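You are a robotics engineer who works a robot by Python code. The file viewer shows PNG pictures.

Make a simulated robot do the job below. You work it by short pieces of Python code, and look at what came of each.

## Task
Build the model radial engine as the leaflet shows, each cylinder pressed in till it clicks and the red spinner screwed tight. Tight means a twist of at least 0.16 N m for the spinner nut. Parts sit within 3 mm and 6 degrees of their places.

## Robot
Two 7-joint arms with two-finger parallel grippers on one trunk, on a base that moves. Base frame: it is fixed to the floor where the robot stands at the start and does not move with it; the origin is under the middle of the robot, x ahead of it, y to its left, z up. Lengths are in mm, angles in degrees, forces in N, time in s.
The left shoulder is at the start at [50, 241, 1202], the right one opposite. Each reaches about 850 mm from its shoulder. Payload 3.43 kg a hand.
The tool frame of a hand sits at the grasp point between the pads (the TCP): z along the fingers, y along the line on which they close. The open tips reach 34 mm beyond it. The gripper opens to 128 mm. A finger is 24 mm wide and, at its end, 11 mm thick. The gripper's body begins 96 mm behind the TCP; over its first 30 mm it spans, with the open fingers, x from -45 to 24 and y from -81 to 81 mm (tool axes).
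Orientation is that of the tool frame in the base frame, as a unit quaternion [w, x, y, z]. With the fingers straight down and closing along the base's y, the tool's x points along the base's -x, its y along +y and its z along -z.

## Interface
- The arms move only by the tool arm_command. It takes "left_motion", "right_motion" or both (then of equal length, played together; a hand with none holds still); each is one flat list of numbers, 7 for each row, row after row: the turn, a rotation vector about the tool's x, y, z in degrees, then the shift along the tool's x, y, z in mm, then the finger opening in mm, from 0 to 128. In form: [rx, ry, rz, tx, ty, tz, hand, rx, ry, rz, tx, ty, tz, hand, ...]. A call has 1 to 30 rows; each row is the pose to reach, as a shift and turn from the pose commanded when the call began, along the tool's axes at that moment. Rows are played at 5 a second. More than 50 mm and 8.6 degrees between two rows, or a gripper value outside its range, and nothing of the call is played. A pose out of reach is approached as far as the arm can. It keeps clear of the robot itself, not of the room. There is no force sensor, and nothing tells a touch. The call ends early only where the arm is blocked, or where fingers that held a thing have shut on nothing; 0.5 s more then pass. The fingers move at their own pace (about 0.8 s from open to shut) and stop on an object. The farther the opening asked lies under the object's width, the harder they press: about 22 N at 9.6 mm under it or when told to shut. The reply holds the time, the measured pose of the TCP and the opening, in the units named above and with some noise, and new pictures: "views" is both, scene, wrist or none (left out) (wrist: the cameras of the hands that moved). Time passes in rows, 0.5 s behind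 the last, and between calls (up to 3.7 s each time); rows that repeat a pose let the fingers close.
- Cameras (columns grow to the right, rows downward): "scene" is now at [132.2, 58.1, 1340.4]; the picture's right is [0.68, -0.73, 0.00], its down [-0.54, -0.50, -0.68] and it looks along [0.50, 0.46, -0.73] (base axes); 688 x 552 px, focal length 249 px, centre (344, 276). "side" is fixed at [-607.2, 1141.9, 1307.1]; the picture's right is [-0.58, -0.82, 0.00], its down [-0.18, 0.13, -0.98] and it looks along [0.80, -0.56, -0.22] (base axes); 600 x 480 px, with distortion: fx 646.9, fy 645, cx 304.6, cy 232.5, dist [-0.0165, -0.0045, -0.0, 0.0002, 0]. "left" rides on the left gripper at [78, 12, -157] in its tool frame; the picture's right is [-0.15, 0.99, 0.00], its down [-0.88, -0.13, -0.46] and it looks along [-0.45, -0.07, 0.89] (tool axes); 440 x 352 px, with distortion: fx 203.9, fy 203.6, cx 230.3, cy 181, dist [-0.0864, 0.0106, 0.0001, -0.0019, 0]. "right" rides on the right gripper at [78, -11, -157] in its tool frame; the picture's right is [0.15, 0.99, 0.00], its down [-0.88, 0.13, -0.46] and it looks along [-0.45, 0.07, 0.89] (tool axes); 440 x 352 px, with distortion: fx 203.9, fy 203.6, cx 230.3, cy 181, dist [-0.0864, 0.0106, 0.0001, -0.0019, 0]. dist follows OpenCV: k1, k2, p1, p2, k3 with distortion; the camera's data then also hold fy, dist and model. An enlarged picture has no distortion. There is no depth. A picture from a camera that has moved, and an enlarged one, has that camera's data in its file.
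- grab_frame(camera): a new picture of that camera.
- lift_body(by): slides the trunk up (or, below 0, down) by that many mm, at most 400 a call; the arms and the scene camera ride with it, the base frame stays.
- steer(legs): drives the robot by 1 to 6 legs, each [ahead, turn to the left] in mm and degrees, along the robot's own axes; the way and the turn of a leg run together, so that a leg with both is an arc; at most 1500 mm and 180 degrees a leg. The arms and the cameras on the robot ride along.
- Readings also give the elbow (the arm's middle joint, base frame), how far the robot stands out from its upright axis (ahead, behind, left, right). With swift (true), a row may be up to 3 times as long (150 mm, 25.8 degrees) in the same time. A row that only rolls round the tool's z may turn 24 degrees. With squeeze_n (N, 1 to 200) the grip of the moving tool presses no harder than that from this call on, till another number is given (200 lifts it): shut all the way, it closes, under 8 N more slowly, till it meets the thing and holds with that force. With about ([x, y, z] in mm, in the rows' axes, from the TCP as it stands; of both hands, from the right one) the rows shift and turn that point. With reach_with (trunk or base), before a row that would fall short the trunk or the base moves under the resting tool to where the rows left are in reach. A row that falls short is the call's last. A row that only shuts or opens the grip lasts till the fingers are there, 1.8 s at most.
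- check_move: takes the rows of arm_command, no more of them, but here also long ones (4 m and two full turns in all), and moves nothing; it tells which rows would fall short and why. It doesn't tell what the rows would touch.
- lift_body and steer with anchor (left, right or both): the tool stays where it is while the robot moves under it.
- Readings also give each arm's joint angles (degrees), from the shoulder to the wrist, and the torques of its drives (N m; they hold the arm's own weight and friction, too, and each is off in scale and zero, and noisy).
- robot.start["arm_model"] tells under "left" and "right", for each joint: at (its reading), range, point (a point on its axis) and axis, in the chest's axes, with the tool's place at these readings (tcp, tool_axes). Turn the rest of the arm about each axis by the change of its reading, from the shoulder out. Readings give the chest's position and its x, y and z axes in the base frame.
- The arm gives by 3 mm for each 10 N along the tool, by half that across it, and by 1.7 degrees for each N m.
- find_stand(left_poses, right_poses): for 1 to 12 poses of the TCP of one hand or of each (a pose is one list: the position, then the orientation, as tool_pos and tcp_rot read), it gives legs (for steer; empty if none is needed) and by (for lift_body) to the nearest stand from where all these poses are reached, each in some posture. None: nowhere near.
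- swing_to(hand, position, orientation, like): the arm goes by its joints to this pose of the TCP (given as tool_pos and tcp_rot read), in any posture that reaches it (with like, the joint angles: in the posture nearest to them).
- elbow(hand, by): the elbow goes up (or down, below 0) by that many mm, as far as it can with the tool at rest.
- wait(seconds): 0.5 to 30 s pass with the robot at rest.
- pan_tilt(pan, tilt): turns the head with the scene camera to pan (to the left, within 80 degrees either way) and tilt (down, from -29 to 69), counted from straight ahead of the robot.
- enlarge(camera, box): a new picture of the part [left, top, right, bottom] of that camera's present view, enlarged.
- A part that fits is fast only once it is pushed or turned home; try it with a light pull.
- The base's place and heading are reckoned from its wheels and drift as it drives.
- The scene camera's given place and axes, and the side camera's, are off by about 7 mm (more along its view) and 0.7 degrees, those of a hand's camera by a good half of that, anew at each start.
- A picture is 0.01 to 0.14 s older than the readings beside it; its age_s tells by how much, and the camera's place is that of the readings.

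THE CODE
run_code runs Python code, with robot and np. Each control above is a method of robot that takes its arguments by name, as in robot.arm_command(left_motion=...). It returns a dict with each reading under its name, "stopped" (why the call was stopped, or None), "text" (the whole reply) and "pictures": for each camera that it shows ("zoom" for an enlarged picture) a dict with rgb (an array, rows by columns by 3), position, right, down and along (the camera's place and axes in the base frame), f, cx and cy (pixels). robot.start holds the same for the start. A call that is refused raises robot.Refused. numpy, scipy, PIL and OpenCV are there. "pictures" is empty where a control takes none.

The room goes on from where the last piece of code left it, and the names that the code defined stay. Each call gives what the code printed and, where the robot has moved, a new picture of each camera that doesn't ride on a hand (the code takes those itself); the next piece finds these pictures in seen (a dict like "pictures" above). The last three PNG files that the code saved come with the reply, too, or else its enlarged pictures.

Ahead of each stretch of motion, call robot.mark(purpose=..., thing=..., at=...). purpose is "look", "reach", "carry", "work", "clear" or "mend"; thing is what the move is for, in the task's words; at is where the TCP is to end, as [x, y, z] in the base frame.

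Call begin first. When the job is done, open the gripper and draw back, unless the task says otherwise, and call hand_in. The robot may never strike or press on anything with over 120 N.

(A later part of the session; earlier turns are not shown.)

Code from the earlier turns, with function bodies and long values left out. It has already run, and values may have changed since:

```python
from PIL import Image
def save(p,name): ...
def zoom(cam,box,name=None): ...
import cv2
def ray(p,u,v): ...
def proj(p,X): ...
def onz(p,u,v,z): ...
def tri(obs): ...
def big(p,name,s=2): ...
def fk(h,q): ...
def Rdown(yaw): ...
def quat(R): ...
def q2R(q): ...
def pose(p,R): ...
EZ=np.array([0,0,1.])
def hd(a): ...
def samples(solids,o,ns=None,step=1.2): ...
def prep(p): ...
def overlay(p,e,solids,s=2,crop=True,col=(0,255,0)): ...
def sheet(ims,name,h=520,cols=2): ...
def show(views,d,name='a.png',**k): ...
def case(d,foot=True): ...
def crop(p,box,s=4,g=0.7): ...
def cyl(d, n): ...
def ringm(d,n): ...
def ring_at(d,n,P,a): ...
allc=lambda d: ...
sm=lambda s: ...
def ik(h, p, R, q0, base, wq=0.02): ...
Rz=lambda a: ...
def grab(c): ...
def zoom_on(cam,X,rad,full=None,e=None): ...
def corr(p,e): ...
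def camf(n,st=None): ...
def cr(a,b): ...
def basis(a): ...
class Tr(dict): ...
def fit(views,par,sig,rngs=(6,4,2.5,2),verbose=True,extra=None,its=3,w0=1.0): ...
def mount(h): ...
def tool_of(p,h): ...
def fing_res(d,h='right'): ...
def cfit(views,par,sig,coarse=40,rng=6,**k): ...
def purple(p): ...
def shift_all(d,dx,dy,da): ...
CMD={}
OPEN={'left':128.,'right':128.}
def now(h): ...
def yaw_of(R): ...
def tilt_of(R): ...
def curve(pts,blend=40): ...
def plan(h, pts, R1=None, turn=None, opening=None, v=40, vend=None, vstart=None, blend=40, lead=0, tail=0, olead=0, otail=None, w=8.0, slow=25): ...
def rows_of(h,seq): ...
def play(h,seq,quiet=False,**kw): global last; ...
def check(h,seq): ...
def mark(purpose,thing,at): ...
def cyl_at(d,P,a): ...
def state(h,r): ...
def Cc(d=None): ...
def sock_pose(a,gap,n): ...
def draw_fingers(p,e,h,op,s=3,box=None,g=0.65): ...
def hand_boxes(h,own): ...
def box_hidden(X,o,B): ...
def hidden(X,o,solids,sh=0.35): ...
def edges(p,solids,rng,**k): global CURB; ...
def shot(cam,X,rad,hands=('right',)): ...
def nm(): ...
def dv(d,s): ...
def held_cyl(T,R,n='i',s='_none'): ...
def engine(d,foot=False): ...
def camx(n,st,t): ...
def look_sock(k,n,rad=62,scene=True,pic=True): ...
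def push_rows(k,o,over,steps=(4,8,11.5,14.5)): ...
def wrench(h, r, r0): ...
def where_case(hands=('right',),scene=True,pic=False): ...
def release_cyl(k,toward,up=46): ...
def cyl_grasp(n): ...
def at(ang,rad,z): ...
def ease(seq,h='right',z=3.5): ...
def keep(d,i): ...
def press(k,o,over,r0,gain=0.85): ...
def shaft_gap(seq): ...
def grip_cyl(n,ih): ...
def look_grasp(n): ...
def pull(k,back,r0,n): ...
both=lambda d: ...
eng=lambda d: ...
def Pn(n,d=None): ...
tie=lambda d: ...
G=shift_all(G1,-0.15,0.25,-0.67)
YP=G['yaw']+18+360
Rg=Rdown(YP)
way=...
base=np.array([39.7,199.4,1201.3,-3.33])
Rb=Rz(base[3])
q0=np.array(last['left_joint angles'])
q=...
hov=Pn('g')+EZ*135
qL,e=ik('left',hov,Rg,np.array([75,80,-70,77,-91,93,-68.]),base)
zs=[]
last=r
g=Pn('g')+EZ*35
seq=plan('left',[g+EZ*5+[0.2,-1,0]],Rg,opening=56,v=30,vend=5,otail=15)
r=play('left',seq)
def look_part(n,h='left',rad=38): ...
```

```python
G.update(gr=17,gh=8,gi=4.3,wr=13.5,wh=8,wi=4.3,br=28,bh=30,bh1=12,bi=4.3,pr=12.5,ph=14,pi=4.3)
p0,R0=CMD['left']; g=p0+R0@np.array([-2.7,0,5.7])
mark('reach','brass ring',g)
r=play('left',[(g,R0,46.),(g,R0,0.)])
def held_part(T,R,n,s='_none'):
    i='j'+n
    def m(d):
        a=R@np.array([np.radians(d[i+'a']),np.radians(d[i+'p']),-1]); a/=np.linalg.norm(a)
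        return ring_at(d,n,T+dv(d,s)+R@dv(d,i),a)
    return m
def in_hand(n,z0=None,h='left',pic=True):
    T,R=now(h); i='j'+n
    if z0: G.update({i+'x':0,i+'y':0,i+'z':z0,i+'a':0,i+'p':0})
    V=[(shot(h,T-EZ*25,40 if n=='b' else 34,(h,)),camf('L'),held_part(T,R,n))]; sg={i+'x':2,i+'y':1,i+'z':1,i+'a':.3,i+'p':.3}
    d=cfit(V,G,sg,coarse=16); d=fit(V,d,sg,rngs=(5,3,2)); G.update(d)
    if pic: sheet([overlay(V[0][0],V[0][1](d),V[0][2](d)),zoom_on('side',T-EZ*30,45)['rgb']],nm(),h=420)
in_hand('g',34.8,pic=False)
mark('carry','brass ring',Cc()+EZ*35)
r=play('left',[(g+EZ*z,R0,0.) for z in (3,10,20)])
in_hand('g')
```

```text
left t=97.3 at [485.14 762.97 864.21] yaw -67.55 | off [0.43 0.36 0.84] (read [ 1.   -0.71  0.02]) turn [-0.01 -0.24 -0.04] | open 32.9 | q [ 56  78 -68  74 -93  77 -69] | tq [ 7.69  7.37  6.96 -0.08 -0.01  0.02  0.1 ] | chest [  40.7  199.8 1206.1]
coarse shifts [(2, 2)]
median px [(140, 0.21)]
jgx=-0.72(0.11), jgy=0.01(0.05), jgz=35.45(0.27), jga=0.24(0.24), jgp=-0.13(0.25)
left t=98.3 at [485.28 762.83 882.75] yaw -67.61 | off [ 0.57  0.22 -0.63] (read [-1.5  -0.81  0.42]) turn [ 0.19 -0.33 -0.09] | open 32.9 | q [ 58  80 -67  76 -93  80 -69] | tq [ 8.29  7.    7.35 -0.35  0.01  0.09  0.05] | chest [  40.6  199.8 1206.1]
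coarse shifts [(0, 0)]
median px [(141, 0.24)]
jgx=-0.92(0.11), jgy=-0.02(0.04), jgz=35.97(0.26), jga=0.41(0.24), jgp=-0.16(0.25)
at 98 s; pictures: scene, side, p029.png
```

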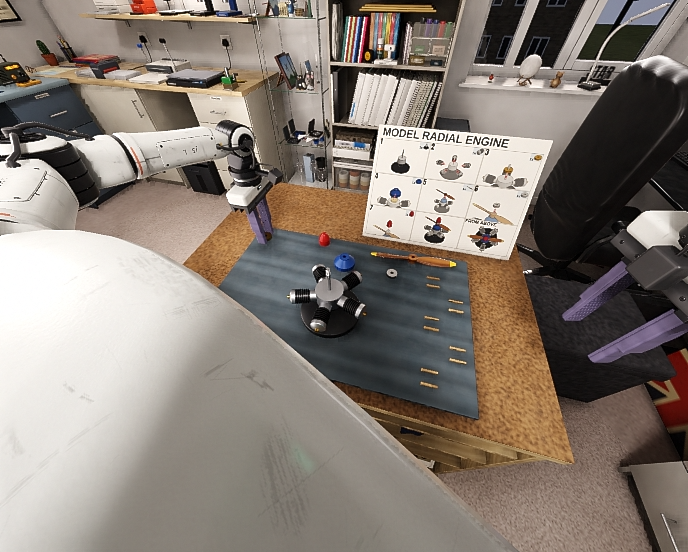

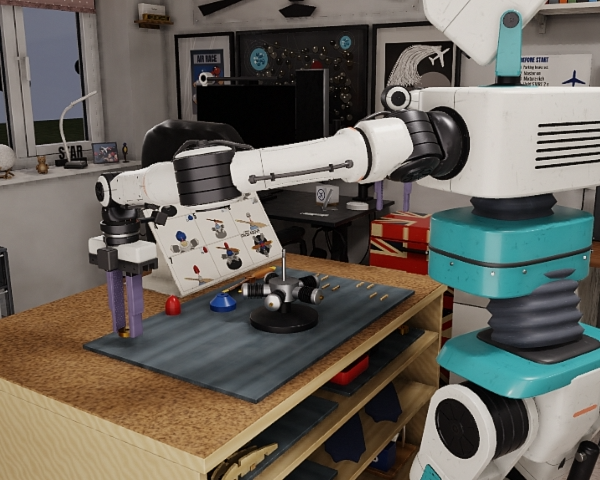

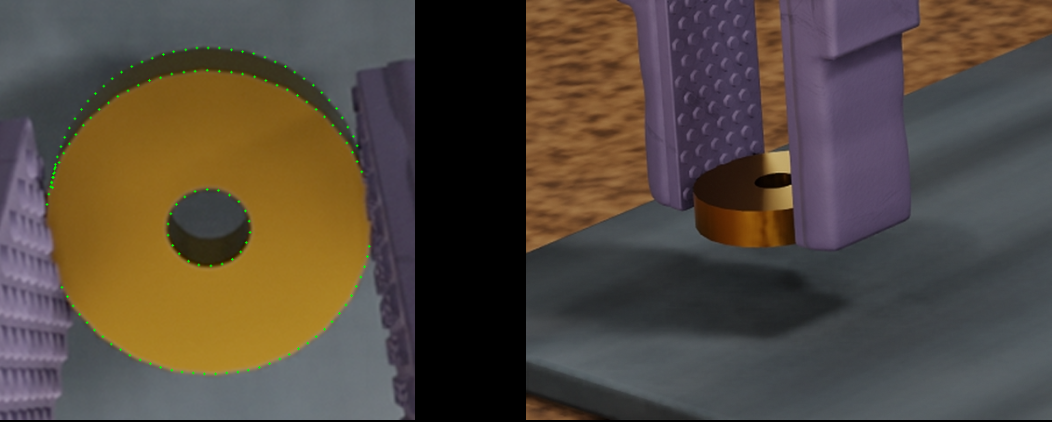

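```python
STACK=[]
SEATZ=dict(g=0,b=0,p=30,w=44,n=52)
def stack(d):
    S=engine(d)
    for n in STACK: S=S+ring_at(d,n,Cc(d)+EZ*SEATZ[n],EZ)
    return S
def over_shaft(n,R,gap): return Cc()+EZ*(65+gap)-R@dv(G,'j'+n)
def look_shaft(n,pic=True,h='left',cams=('side','scene'),coarse=True):
    T,R=now(h); i='j'+n; hm=held_part(T,R,n,'t'); m=lambda d:stack(d)+hm(d); X=T+R@dv(G,i); M=(X+Cc())/2
    V=[(shot(h,X+EZ*4,45,(h,)),camf('L','t'),m),(shot(h,Cc()-EZ*10,75,(h,)),camf('L','t'),m)]
    if 'side' in cams: V.append((shot('side',M+EZ*6,66,(h,)),camx('D','u','_d'),m))
    if 'scene' in cams: V.append((shot('scene',M+EZ*8,72,(h,)),camx('S',None,'_s'),m))
    sg={'t'+c:(0,1.5) for c in 'xyz'}; sg.update({'_d0':(0,1.),'_d1':(0,1.),'_s0':(0,.7),'_s1':(0,.7)}); d=dict(G)
    if coarse: d=cfit([(V[1][0],V[1][1],lambda d:stack(d)+[s[:5]+('o',) for s in hm(d)])],d,{k:sg[k] for k in ('tx','ty')},coarse=10,rng=4)
    d=fit(V,d,sg,rngs=(7,4),verbose=False)
    sg.update({i+'x':.5,i+'y':.3,i+'z':.7,i+'a':.7,i+'p':.4})
    d=fit(V,d,sg,rngs=(5,3,2,2))
    S=hm(d)[0]; rel=S[0]-Cc(d)
    print('foot of the part: %.2f %.2f off the axis, %.2f above the shaft top, %.2f above its seat | tilt %s'%(rel[0],rel[1],rel[2]-65,rel[2]-SEATZ[n],np.degrees(S[1][:2])))
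    if pic: show(V,d,nm(),cols=2,h=500)
    return rel,d,V
R0=CMD['left'][1]; p0=CMD['left'][0]; p1=over_shaft('g',R0,4); u=(p0-p1)*[1,1,0]; u/=np.linalg.norm(u)
seq=plan('left',[p0+EZ*60-u*20,p1+u*70+EZ*22,p1+EZ*12,p1],blend=[40,45,10],vstart=8,vend=4,v=30)
mark('carry','brass ring',Cc()+EZ*36)
r0=play('left',seq)
rel,d,V=look_shaft('g')
```

```text
left t=101.6 at [ 414.42  461.55 1018.66] yaw -67.44 | off [0.23 0.6  0.1 ] (read [ 0.31 -0.45  0.05]) turn [-0.15  0.15  0.07] | open 32.9 | q [ 77  67 -64 125 -86 104  -6] | tq [ 7.87  1.94  6.69 -0.29 -0.05 -0.09  0.01] | chest [  40.1  199.6 1201.8]
coarse shifts [(0, 2)]
median px [(671, 0.37), (1033, 0.35), (817, 0.26), (809, 0.32)]
tx=0.76(0.02), ty=-1.20(0.03), tz=0.16(0.09), jgx=-0.64(0.05), jgy=0.05(0.04), jgz=35.33(0.10), jga=0.47(0.18), jgp=0.12(0.22)
foot of the part: 0.94 -0.98 off the axis, 4.91 above the shaft top, 69.91 above its seat | tilt [ 0.22 -0.33]
at 102 s; pictures: scene, side, p030.png
```

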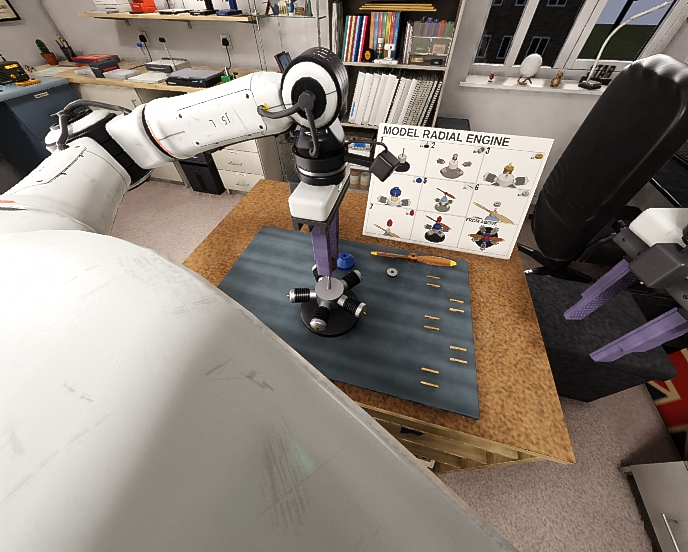

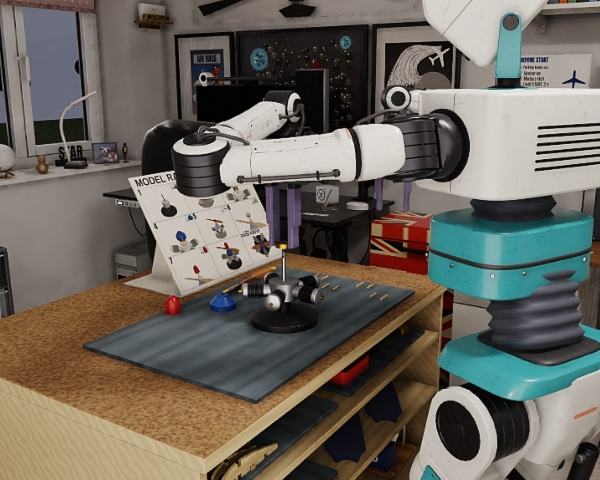

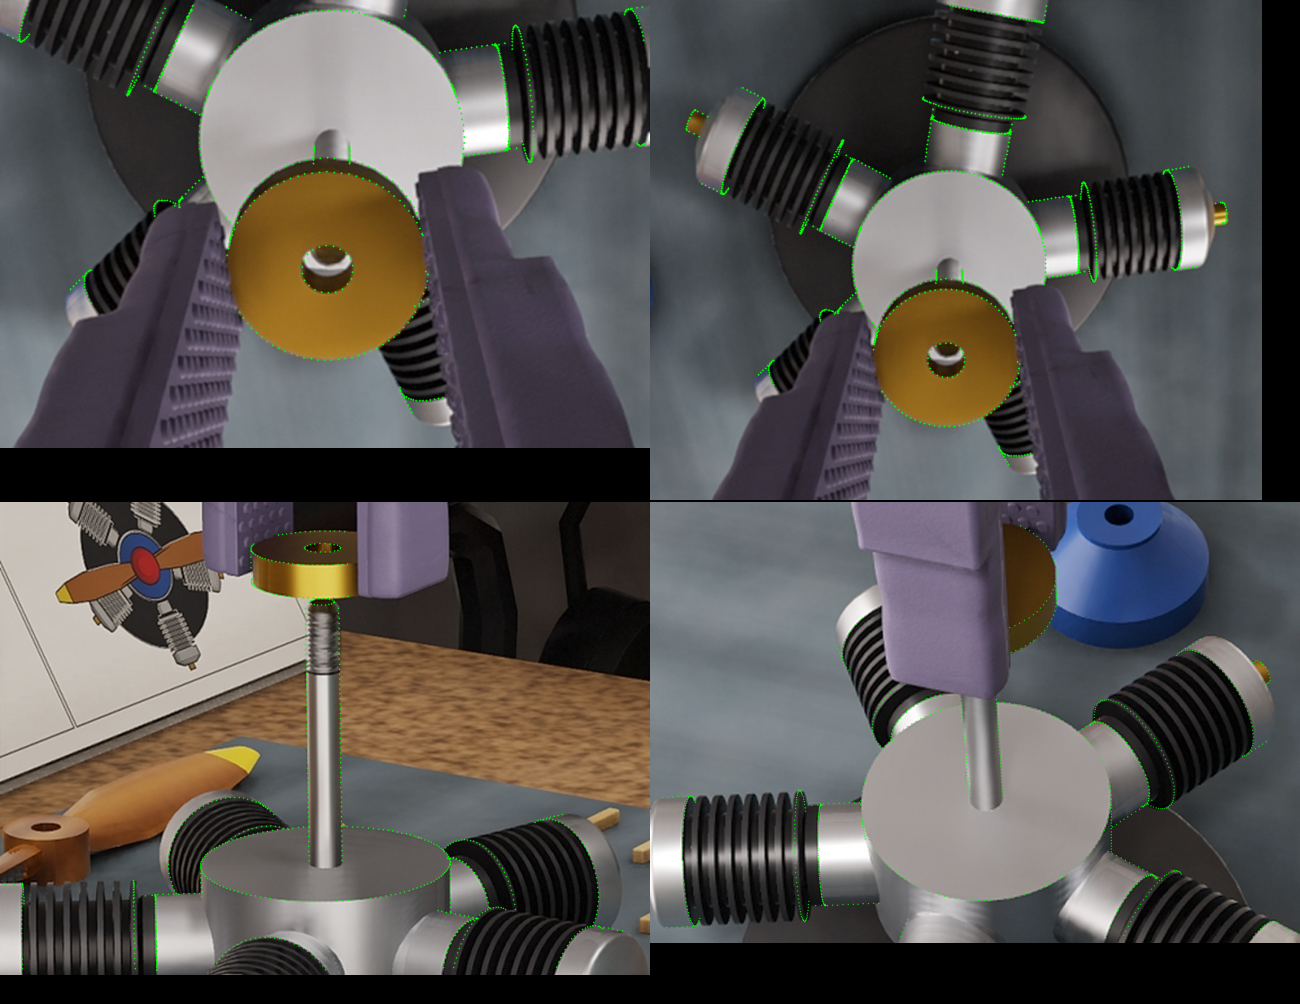

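```python
keep(d,'jg')
def start_on(n,name,rel,r0,depth=4.5):
    p0,R0=CMD['left']; b=p0-np.r_[rel[:2],0]; gap=rel[2]-65
    mark('carry',name,b-EZ*(rel[2]-SEATZ[n]))
    r=play('left',[(b-EZ*z,R0,0.) for z in (gap*.3,gap*.7,gap+depth*.35,gap+depth)]); print('force',wrench('left',r,r0))
start_on('g','brass ring',rel,r0)
rel,d,V=look_shaft('g')
```

```text
left t=102.6 at [ 413.9   462.22 1011.27] yaw -67.61 | off [0.64 0.29 2.12] (read [-0.85 -0.23  1.35]) turn [-0.18  0.02 -0.09] | open 32.9 | q [ 76  67 -65 126 -87 103  -7] | tq [ 8.02  2.18  6.41 -0.27 -0.08 -0.09  0.07] | chest [  40.2  199.5 1201.8]
force [ 0.08  0.1  -0.61]
coarse shifts [(-2, 2)]
median px [(647, 0.32), (996, 0.37), (872, 0.25), (776, 0.31)]
tx=0.01(0.02), ty=-0.58(0.03), tz=-0.98(0.09), jgx=-0.56(0.05), jgy=0.09(0.04), jgz=35.18(0.10), jga=0.37(0.17), jgp=0.02(0.20)
foot of the part: -0.26 0.21 off the axis, -3.48 above the shaft top, 61.52 above its seat | tilt [ 0.14 -0.18]
at 103 s; pictures: scene, side, p031.png
```

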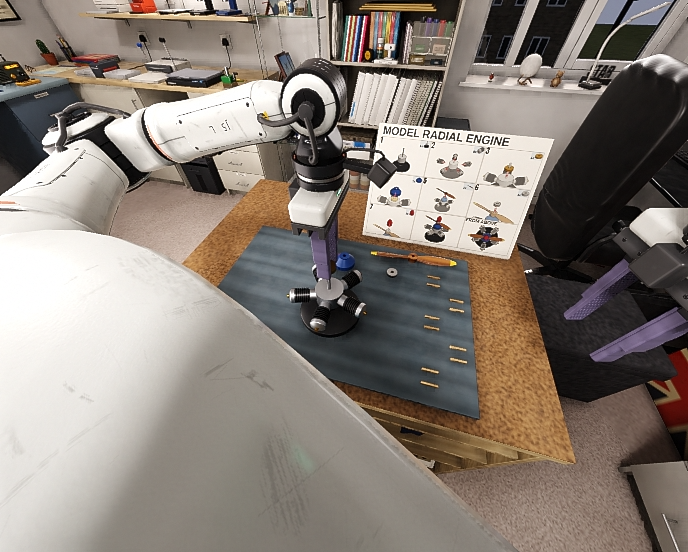

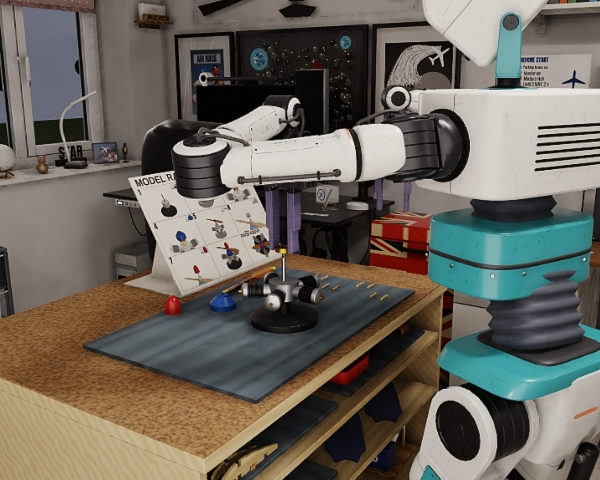

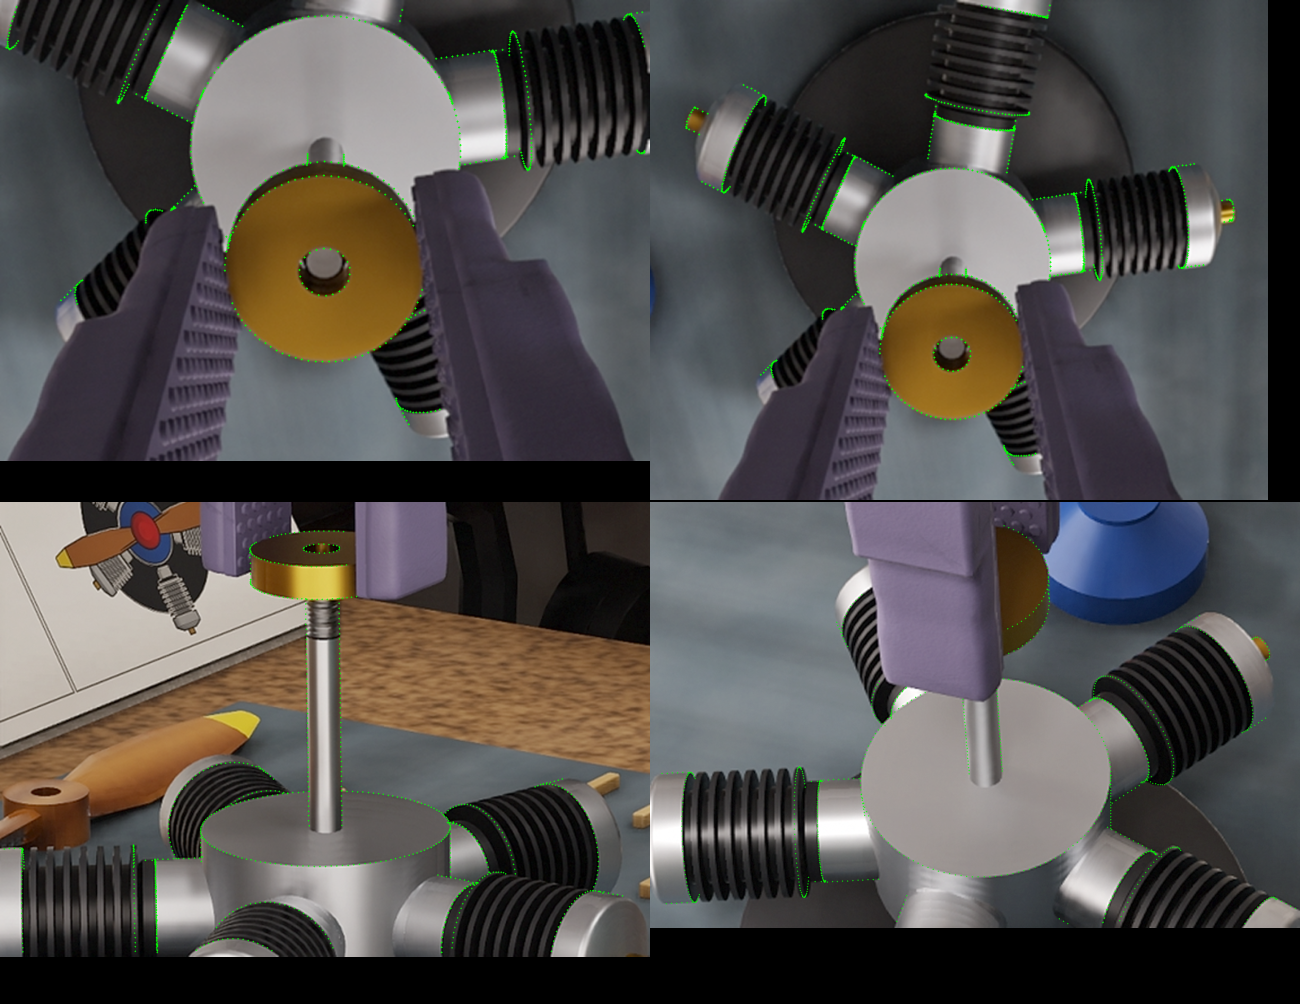

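```python
keep(d,'jg')
def slide_down(n,name,rel,r0,over=0.3,v=11):
    p0,R0=CMD['left']; e=p0-np.r_[rel[:2]*.7,rel[2]-SEATZ[n]+over]
    mark('carry',name,e); r=play('left',plan('left',[e],v=v,vstart=3,vend=1.5)); print('force',wrench('left',r,r0))
slide_down('g','brass ring',rel,r0)
rel,d,V=look_shaft('g')
```

```text
left t=104.2 at [414.66 462.23 948.24] yaw -67.56 | off [1.22 0.44 0.92] (read [-0.64 -0.58  1.58]) turn [-0.13  0.05 -0.04] | open 32.9 | q [ 68  68 -69 126 -96  95  -8] | tq [ 6.54  2.88  5.44  0.27 -0.2  -0.32  0.13] | chest [  39.8  199.3 1201.9]
force [ 0.59 -0.42 -4.84]
coarse shifts [(-2, 2)]
median px [(739, 0.42), (1093, 0.39), (1024, 0.29), (781, 0.41)]
tx=-0.34(0.01), ty=-1.12(0.02), tz=0.33(0.07), jgx=-0.48(0.05), jgy=0.07(0.04), jgz=34.91(0.09), jga=0.23(0.20), jgp=-0.07(0.20)
foot of the part: 0.18 -0.36 off the axis, -64.93 above the shaft top, 0.07 above its seat | tilt [ 0.2  -0.05]
at 104 s; pictures: scene, side, p032.png
```

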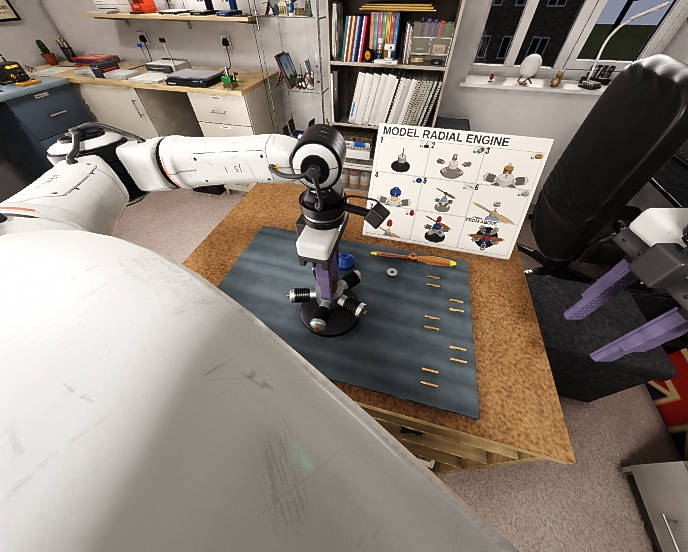

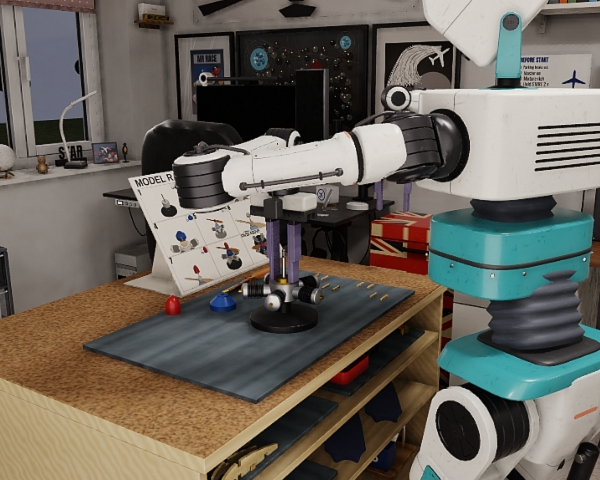

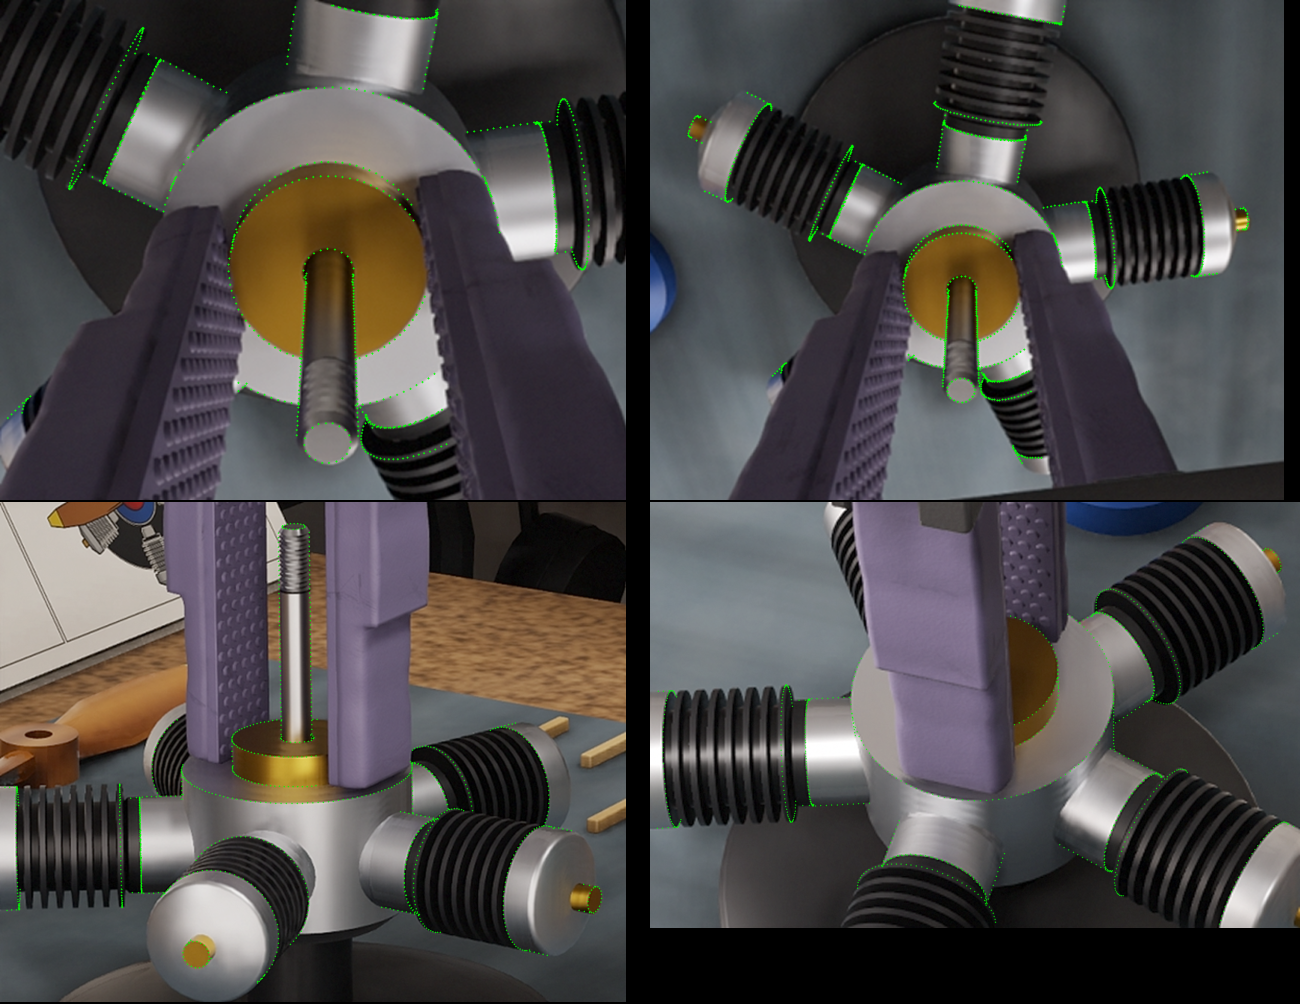

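```python
STACK.append('g')
def release_part(name,op,toward):
    p0,R0=CMD['left']; z=G['z']+65+34+12; e=np.r_[p0[:2],z]+toward
    mark('clear',name,e); seq=[(p0,R0,op)]; OPEN['left']=op
    seq+=plan('left',[e],v=30,vend=14); play('left',seq,quiet=True)
release_part('brass ring',78.,hd(25)*4)
g=Pn('b')+EZ*36.2; p0=CMD['left'][0]
seq=plan('left',[np.r_[g[:2],p0[2]+6],g+[-0.3,0.5,0]],blend=70,vstart=14,vend=4,v=34)
print([np.round(s[0]-Cc()).astype(int).tolist() for s in seq])
mark('reach','blue nose case',g); r=play('left',seq)
ih=look_part('b',rad=45)
```

```text
[[20, 10, 112], [46, 22, 113], [76, 35, 114], [105, 49, 111], [129, 60, 92], [138, 65, 62], [139, 65, 29], [139, 65, -2], [139, 66, -26], [139, 66, -41], [139, 66, -48]]
left t=108.9 at [553.16 528.42 864.4 ] yaw -67.49 | off [ 0.15  1.04 -0.88] (read [-1.01  1.42  0.72]) turn [-0.16  0.05  0.02] | open 78.0 | q [  63   56  -70   87 -104   86  -35] | tq [11.66  3.83  7.15  1.28 -0.01 -0.05  0.06] | chest [  40.   199.1 1206.3]
coarse shifts [(0, 4)]
median px [(311, 0.2)]
tx=0.22(0.03), ty=-1.38(0.05), tz=1.26(0.14)
foot of the part in the tool frame [ 0.04  0.06 36.58]
at 109 s; pictures: scene, side, p033.png
```

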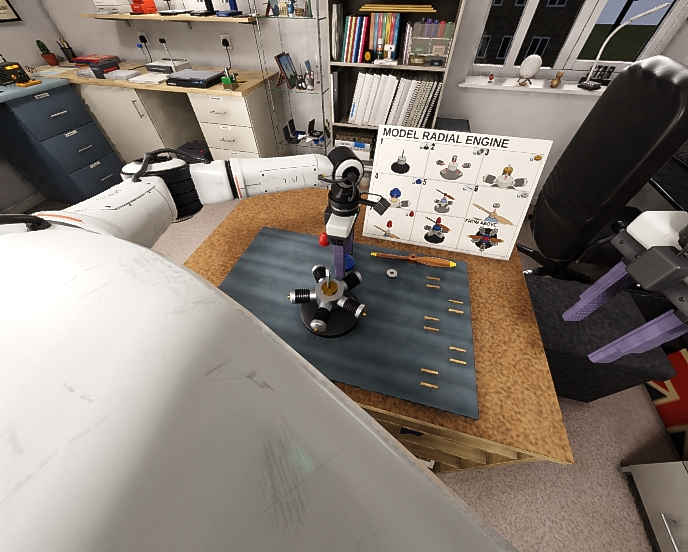

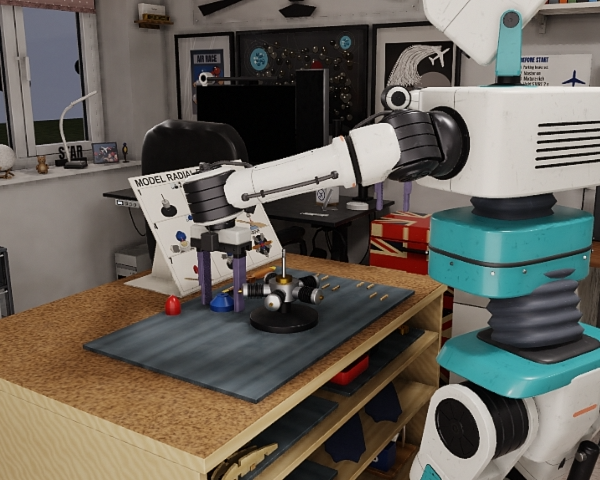

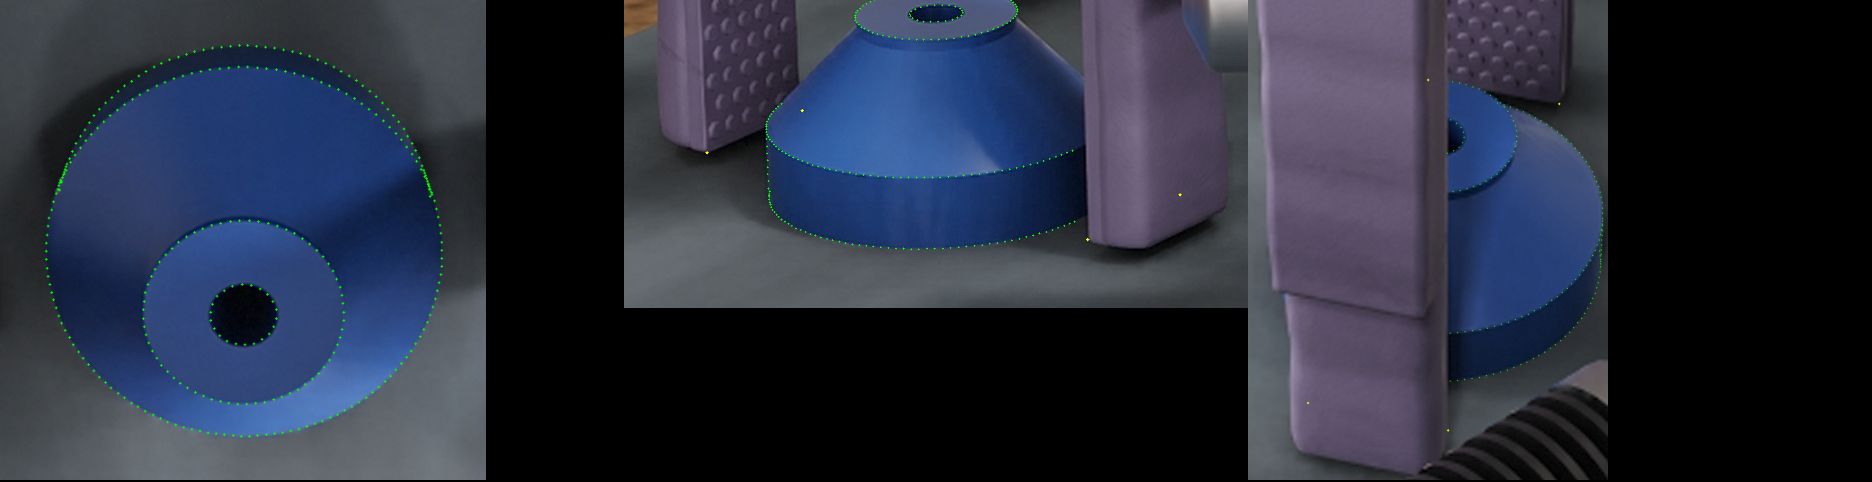

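```python
p0,R0=CMD['left']; mark('reach','blue nose case',p0)
r=play('left',[(p0,R0,0.)]); assert 53<r['left_opening']<56.5
in_hand('b',36.5,pic=False)
OFL=np.array([0.6,-0.6,0.8])
p1=over_shaft('b',R0,2)-OFL
seq=plan('left',[np.r_[p0[:2],p1[2]+16],p1+EZ*14,p1],blend=[75,12],vstart=5,vend=4,v=30)
print([np.round(s[0]-Cc()).astype(int).tolist() for s in seq])
mark('carry','blue nose case',Cc()+EZ*36)
r0=play('left',ease(seq,'left'))
rel,d,V=look_shaft('b')
```

```text
left t=110.4 at [553.1  528.23 864.49] yaw -67.52 | off [ 0.09  0.86 -0.79] (read [-1.01  1.22  0.82]) turn [-0.16  0.01 -0.  ] | open 55.6 | q [  63   56  -70   87 -104   86  -35] | tq [11.8   3.58  7.11  0.96 -0.05 -0.02  0.06] | chest [  40.   199.  1206.3]
coarse shifts [(0, 0)]
median px [(289, 0.2)]
jbx=-0.16(0.06), jby=-0.03(0.04), jbz=36.64(0.13), jba=0.17(0.10), jbp=0.00(0.11)
[[139, 66, -38], [139, 66, -18], [139, 66, 10], [139, 66, 39], [137, 65, 67], [127, 60, 93], [108, 51, 111], [83, 39, 117], [57, 27, 118], [31, 15, 117], [10, 6, 117], [0, 1, 110], [-1, 0, 103]]
left t=113.6 at [ 411.87  461.71 1015.85] yaw -67.67 | off [-1.43 -0.54 -0.57] (read [-1.9  -1.85 -0.53]) turn [-0.12  0.02 -0.15] | open 55.6 | q [ 75  67 -63 126 -87 104  -6] | tq [ 8.12  2.27  6.55 -0.24 -0.03 -0.09  0.07] | chest [  40.   199.1 1206. ]
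coarse shifts [(0, 2)]
median px [(870, 0.41), (1182, 0.35), (1048, 0.31), (888, 0.32)]
tx=0.46(0.02), ty=-0.71(0.02), tz=0.55(0.07), jbx=-0.17(0.03), jby=-0.07(0.03), jbz=36.57(0.07), jba=0.38(0.07), jbp=0.11(0.07)
foot of the part: -1.55 -0.70 off the axis, 1.25 above the shaft top, 66.25 above its seat | tilt [ 0.06 -0.28]
at 114 s; pictures: scene, side, p034.png
```

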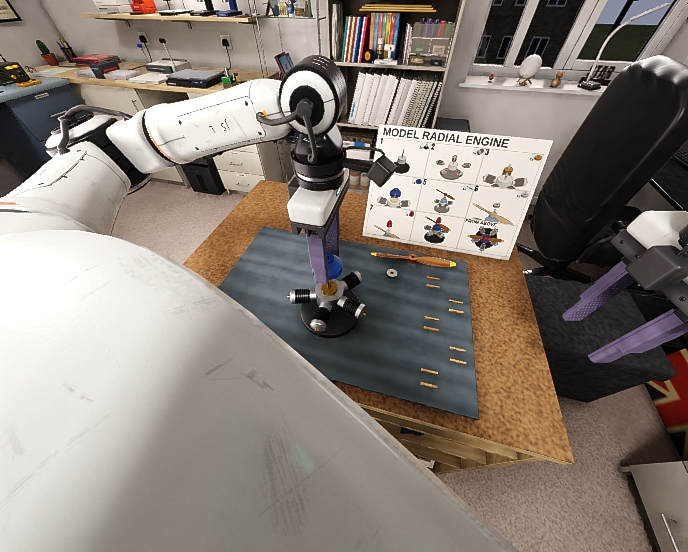

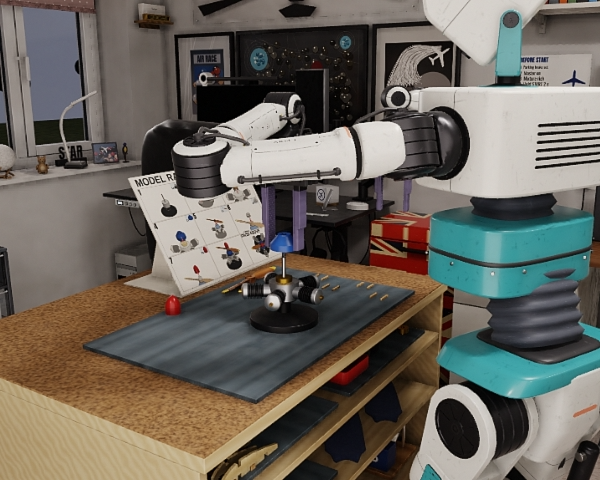

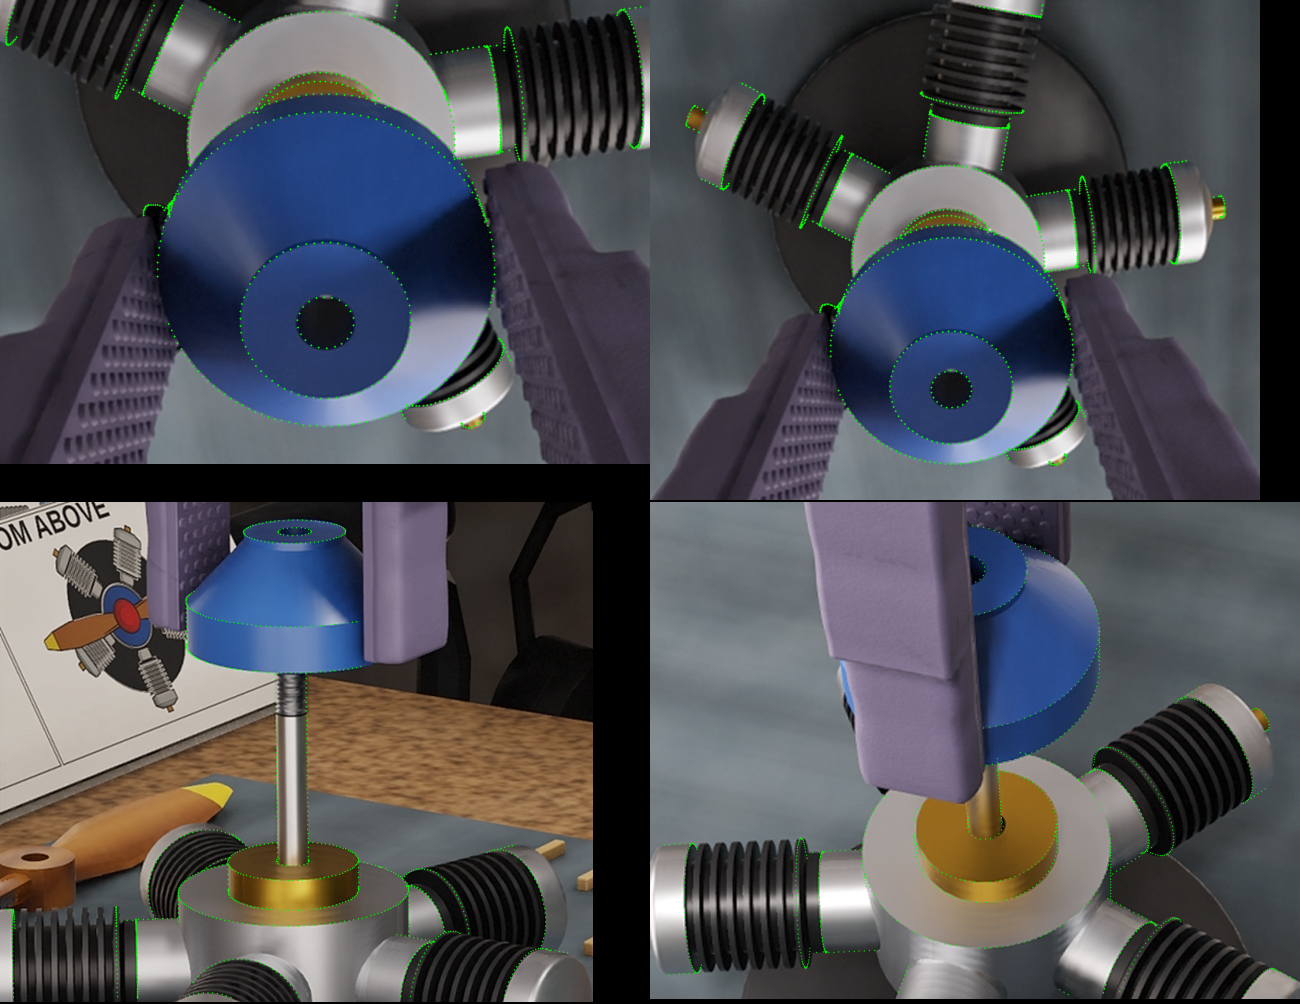

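```python
keep(d,'jb')
p0,R0=CMD['left']; b=p0-np.r_[rel[:2]*0.85,0]; gap=rel[2]-65
mark('carry','blue nose case',b-EZ*rel[2])
r=play('left',[(b-EZ*(gap+z),R0,0.) for z in (2,6,9.5,12,14.5,17)]); print('force',wrench('left',r,r0))
rel,d,V=look_shaft('b')
```

```text
left t=115.1 at [414.16 461.59 999.  ] yaw -67.58 | off [-0.45 -1.25  0.82] (read [-0.12 -0.74  0.72]) turn [-0.    0.02 -0.06] | open 55.6 | q [ 72  67 -64 126 -90 102  -7] | tq [ 8.29  2.68  6.86 -0.67 -0.16 -0.16  0.05] | chest [  40.   199.1 1206. ]
force [0.67 0.16 0.49]
coarse shifts [(0, 0)]
median px [(709, 0.49), (1075, 0.38), (1169, 0.31), (890, 0.43)]
tx=0.52(0.02), ty=0.20(0.03), tz=0.45(0.08), jbx=-0.02(0.04), jby=-0.03(0.03), jbz=36.09(0.08), jba=0.51(0.08), jbp=0.05(0.08)
foot of the part: 0.83 0.02 off the axis, -15.22 above the shaft top, 49.78 above its seat | tilt [ 0.17 -0.48]
at 115 s; pictures: scene, side, p035.png
```

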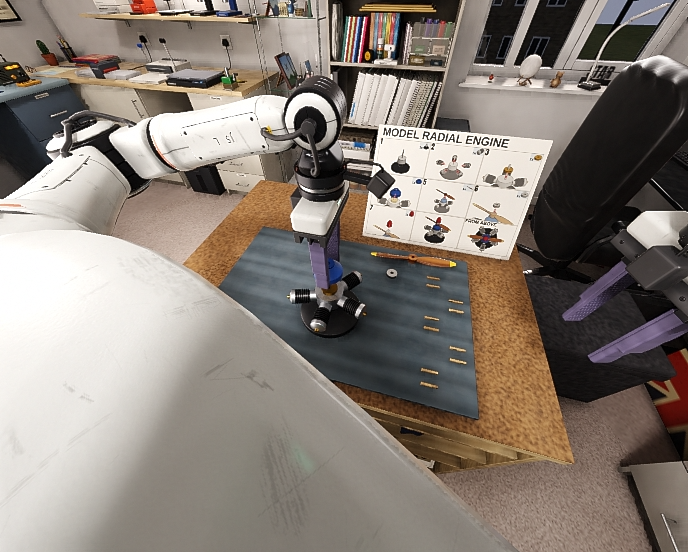

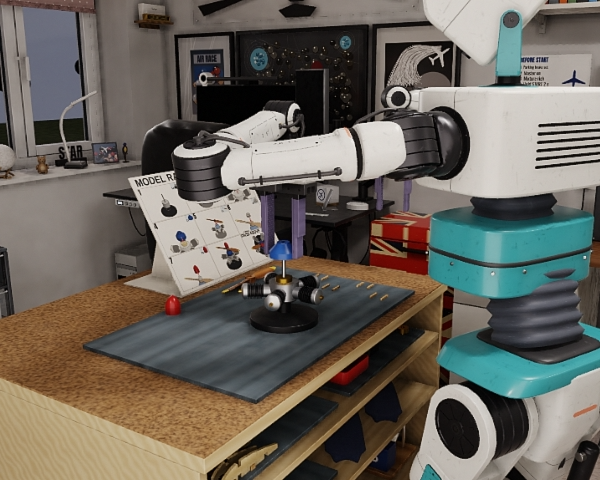

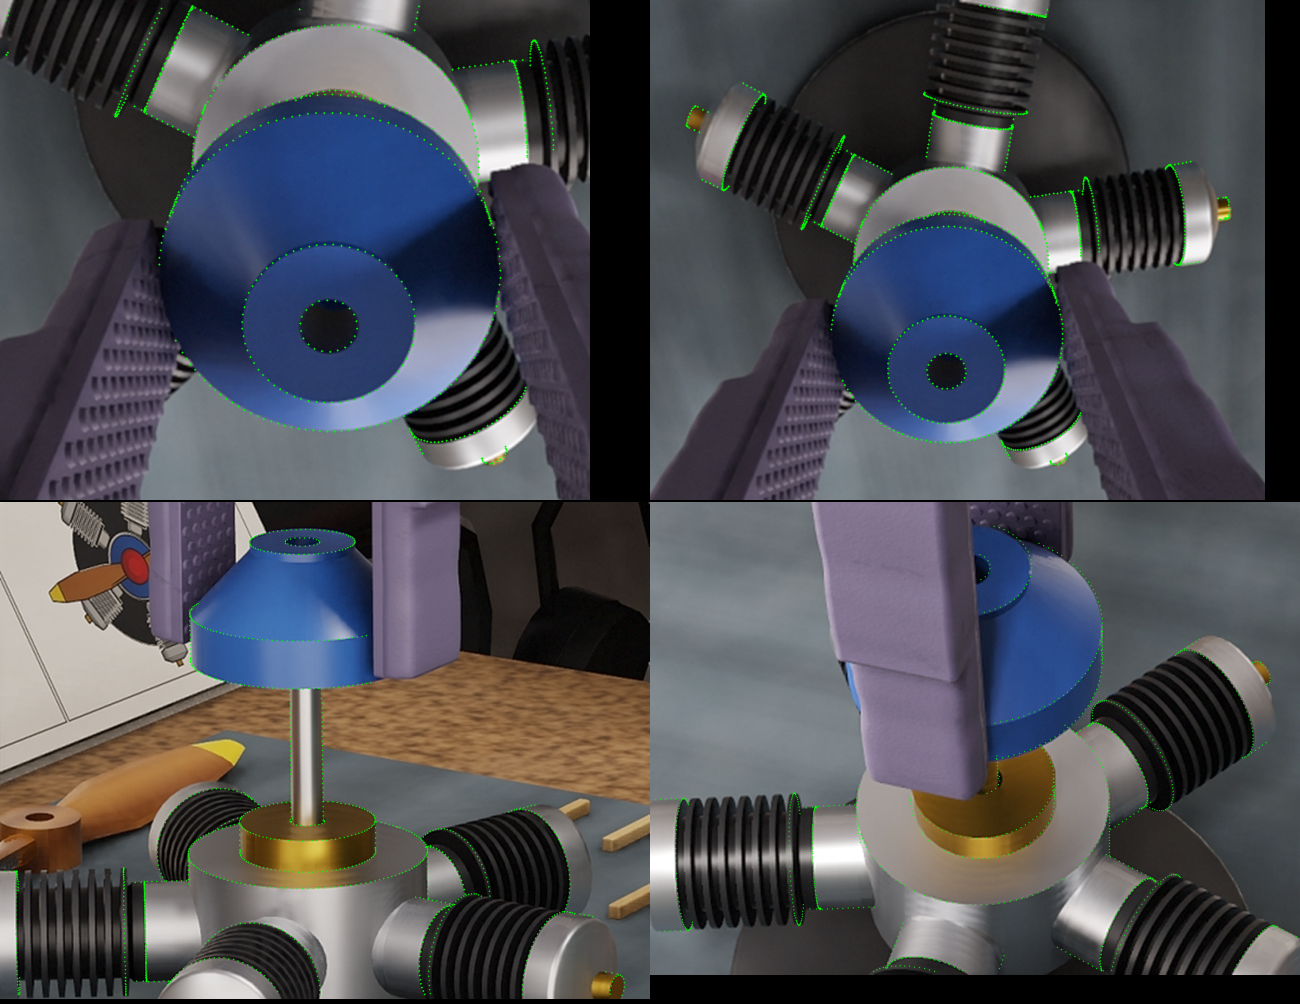

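```python
keep(d,'jb'); G['jbz']=36.4
p0,R0=CMD['left']; b=p0-np.array([0.6,0.1,0]); tot=rel[2]-0.3
mark('carry','blue nose case',b-EZ*tot)
r=play('left',[(b-EZ*z,R0,0.) for z in (1.5,4.5,9,15,23,32,40,45.5,tot-1.2,tot)]); print('force',wrench('left',r,r0))
rel,d,V=look_shaft('b')
```

```text
left t=117.2 at [413.82 462.26 949.73] yaw -67.60 | off [-0.19 -0.48  1.03] (read [-0.42 -0.34  0.8 ]) turn [-0.12 -0.03 -0.08] | open 55.6 | q [ 66  68 -67 126 -97  96  -8] | tq [ 6.82  3.44  5.97 -0.27 -0.22 -0.2   0.01] | chest [  39.9  199.  1206. ]
force [ 0.71  0.18 -3.24]
coarse shifts [(0, -2)]
median px [(834, 0.47), (1223, 0.42), (969, 0.33), (837, 0.38)]
tx=0.28(0.02), ty=0.10(0.02), tz=0.28(0.07), jbx=-0.11(0.03), jby=-0.05(0.03), jbz=36.36(0.07), jba=0.33(0.08), jbp=0.02(0.08)
foot of the part: 0.27 0.60 off the axis, -64.93 above the shaft top, 0.07 above its seat | tilt [ 0.08 -0.19]
at 117 s; pictures: scene, side, p036.png
```

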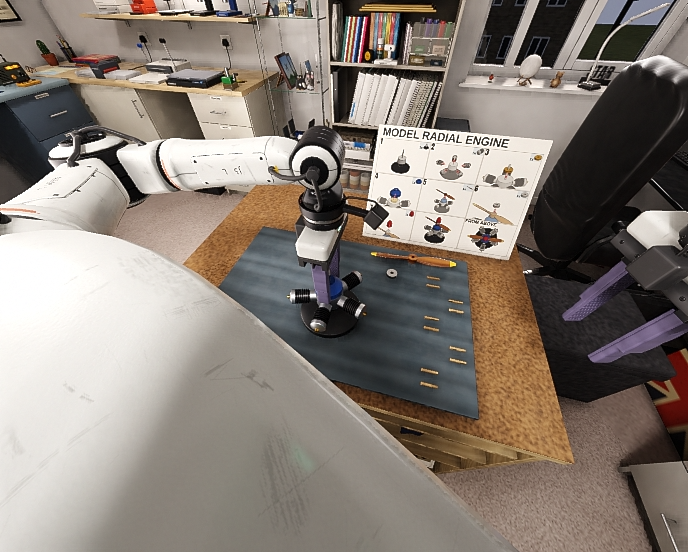

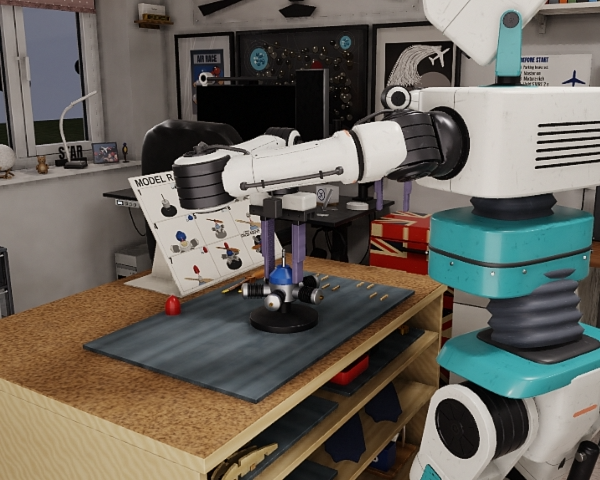

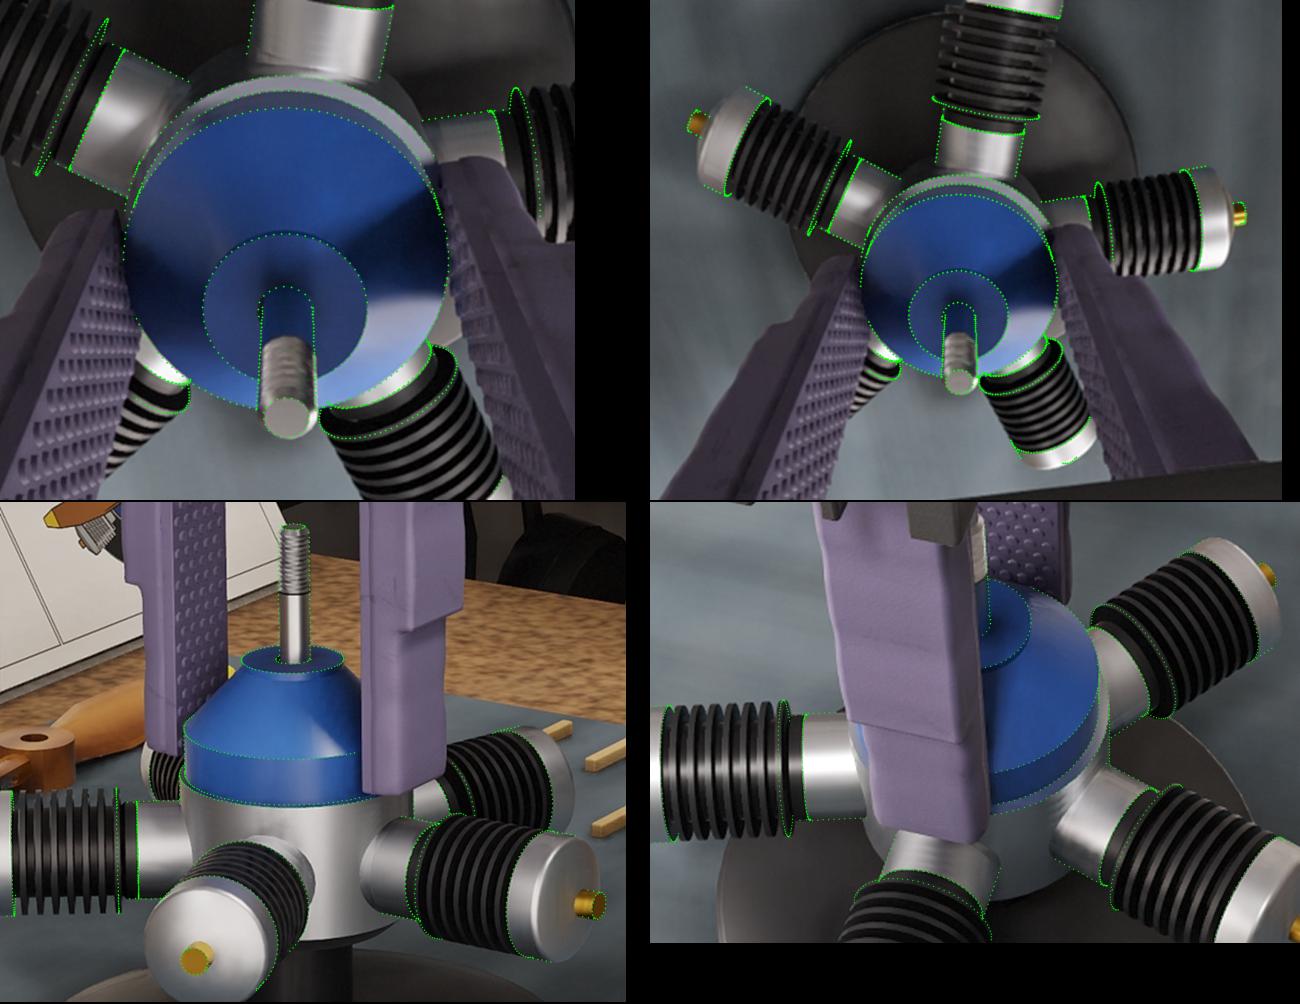

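```python
qS=corr(grab('scene'),camf('S')(G)); qD=corr(grab('side'),camf('D','u')(G)); Nn=hd(G['yaw']+108); Ll=hd(G['yaw']+198)
for nme,a,b in (('TL',(380,123),(129,179)),('BL',(362,233),(182,296)),('TR',(554,138),(241,160))):
    X,e=tri([(qS,*a),(qD,*b)]); print(nme,X,e,'ahead of the hub %.0f left %.0f'%((X-Pn('p'))@Nn,(X-Pn('p'))@Ll))
pp=zoom('scene',[362,235,467,285]); Image.fromarray(pp['rgb']).save(nm())
def yellow_tips(p,cf,z):
    im=p['rgb'].astype(float); m=((im[...,0]>120)&(im[...,1]>0.74*im[...,0])&(im[...,2]<0.5*im[...,1])).astype(np.uint8)
    n,lab,st,cen=cv2.connectedComponentsWithStats(m); o=np.argsort(-st[1:,4])[:2]+1
    return [onz(corr(p,cf(G)),*cen[i],z) for i in o],st[o,4]
(A_,B_),ar=yellow_tips(pp,camf('S'),G['zm']+7); print(A_,B_,ar,np.degrees(np.arctan2(*(A_-B_)[1::-1])),(A_+B_)/2,Pn('p'),YP)
```

```text
TL [ 827.19  615.74 1085.59] [2.57 2.57] ahead of the hub 226 left 156
BL [689.01 561.63 827.49] [3.14 3.14] ahead of the hub 78 left 158
TR [ 984.61  228.99 1087.29] [4.18 4.18] ahead of the hub 224 left -262
[725.25 290.02 836.08] [630.08 481.01 836.08] [992 568] -63.51326531819432 [677.66 385.51 836.08] [677.86 385.59 829.08] 292.48150435095295
at 117 s; pictures: p037.png
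```

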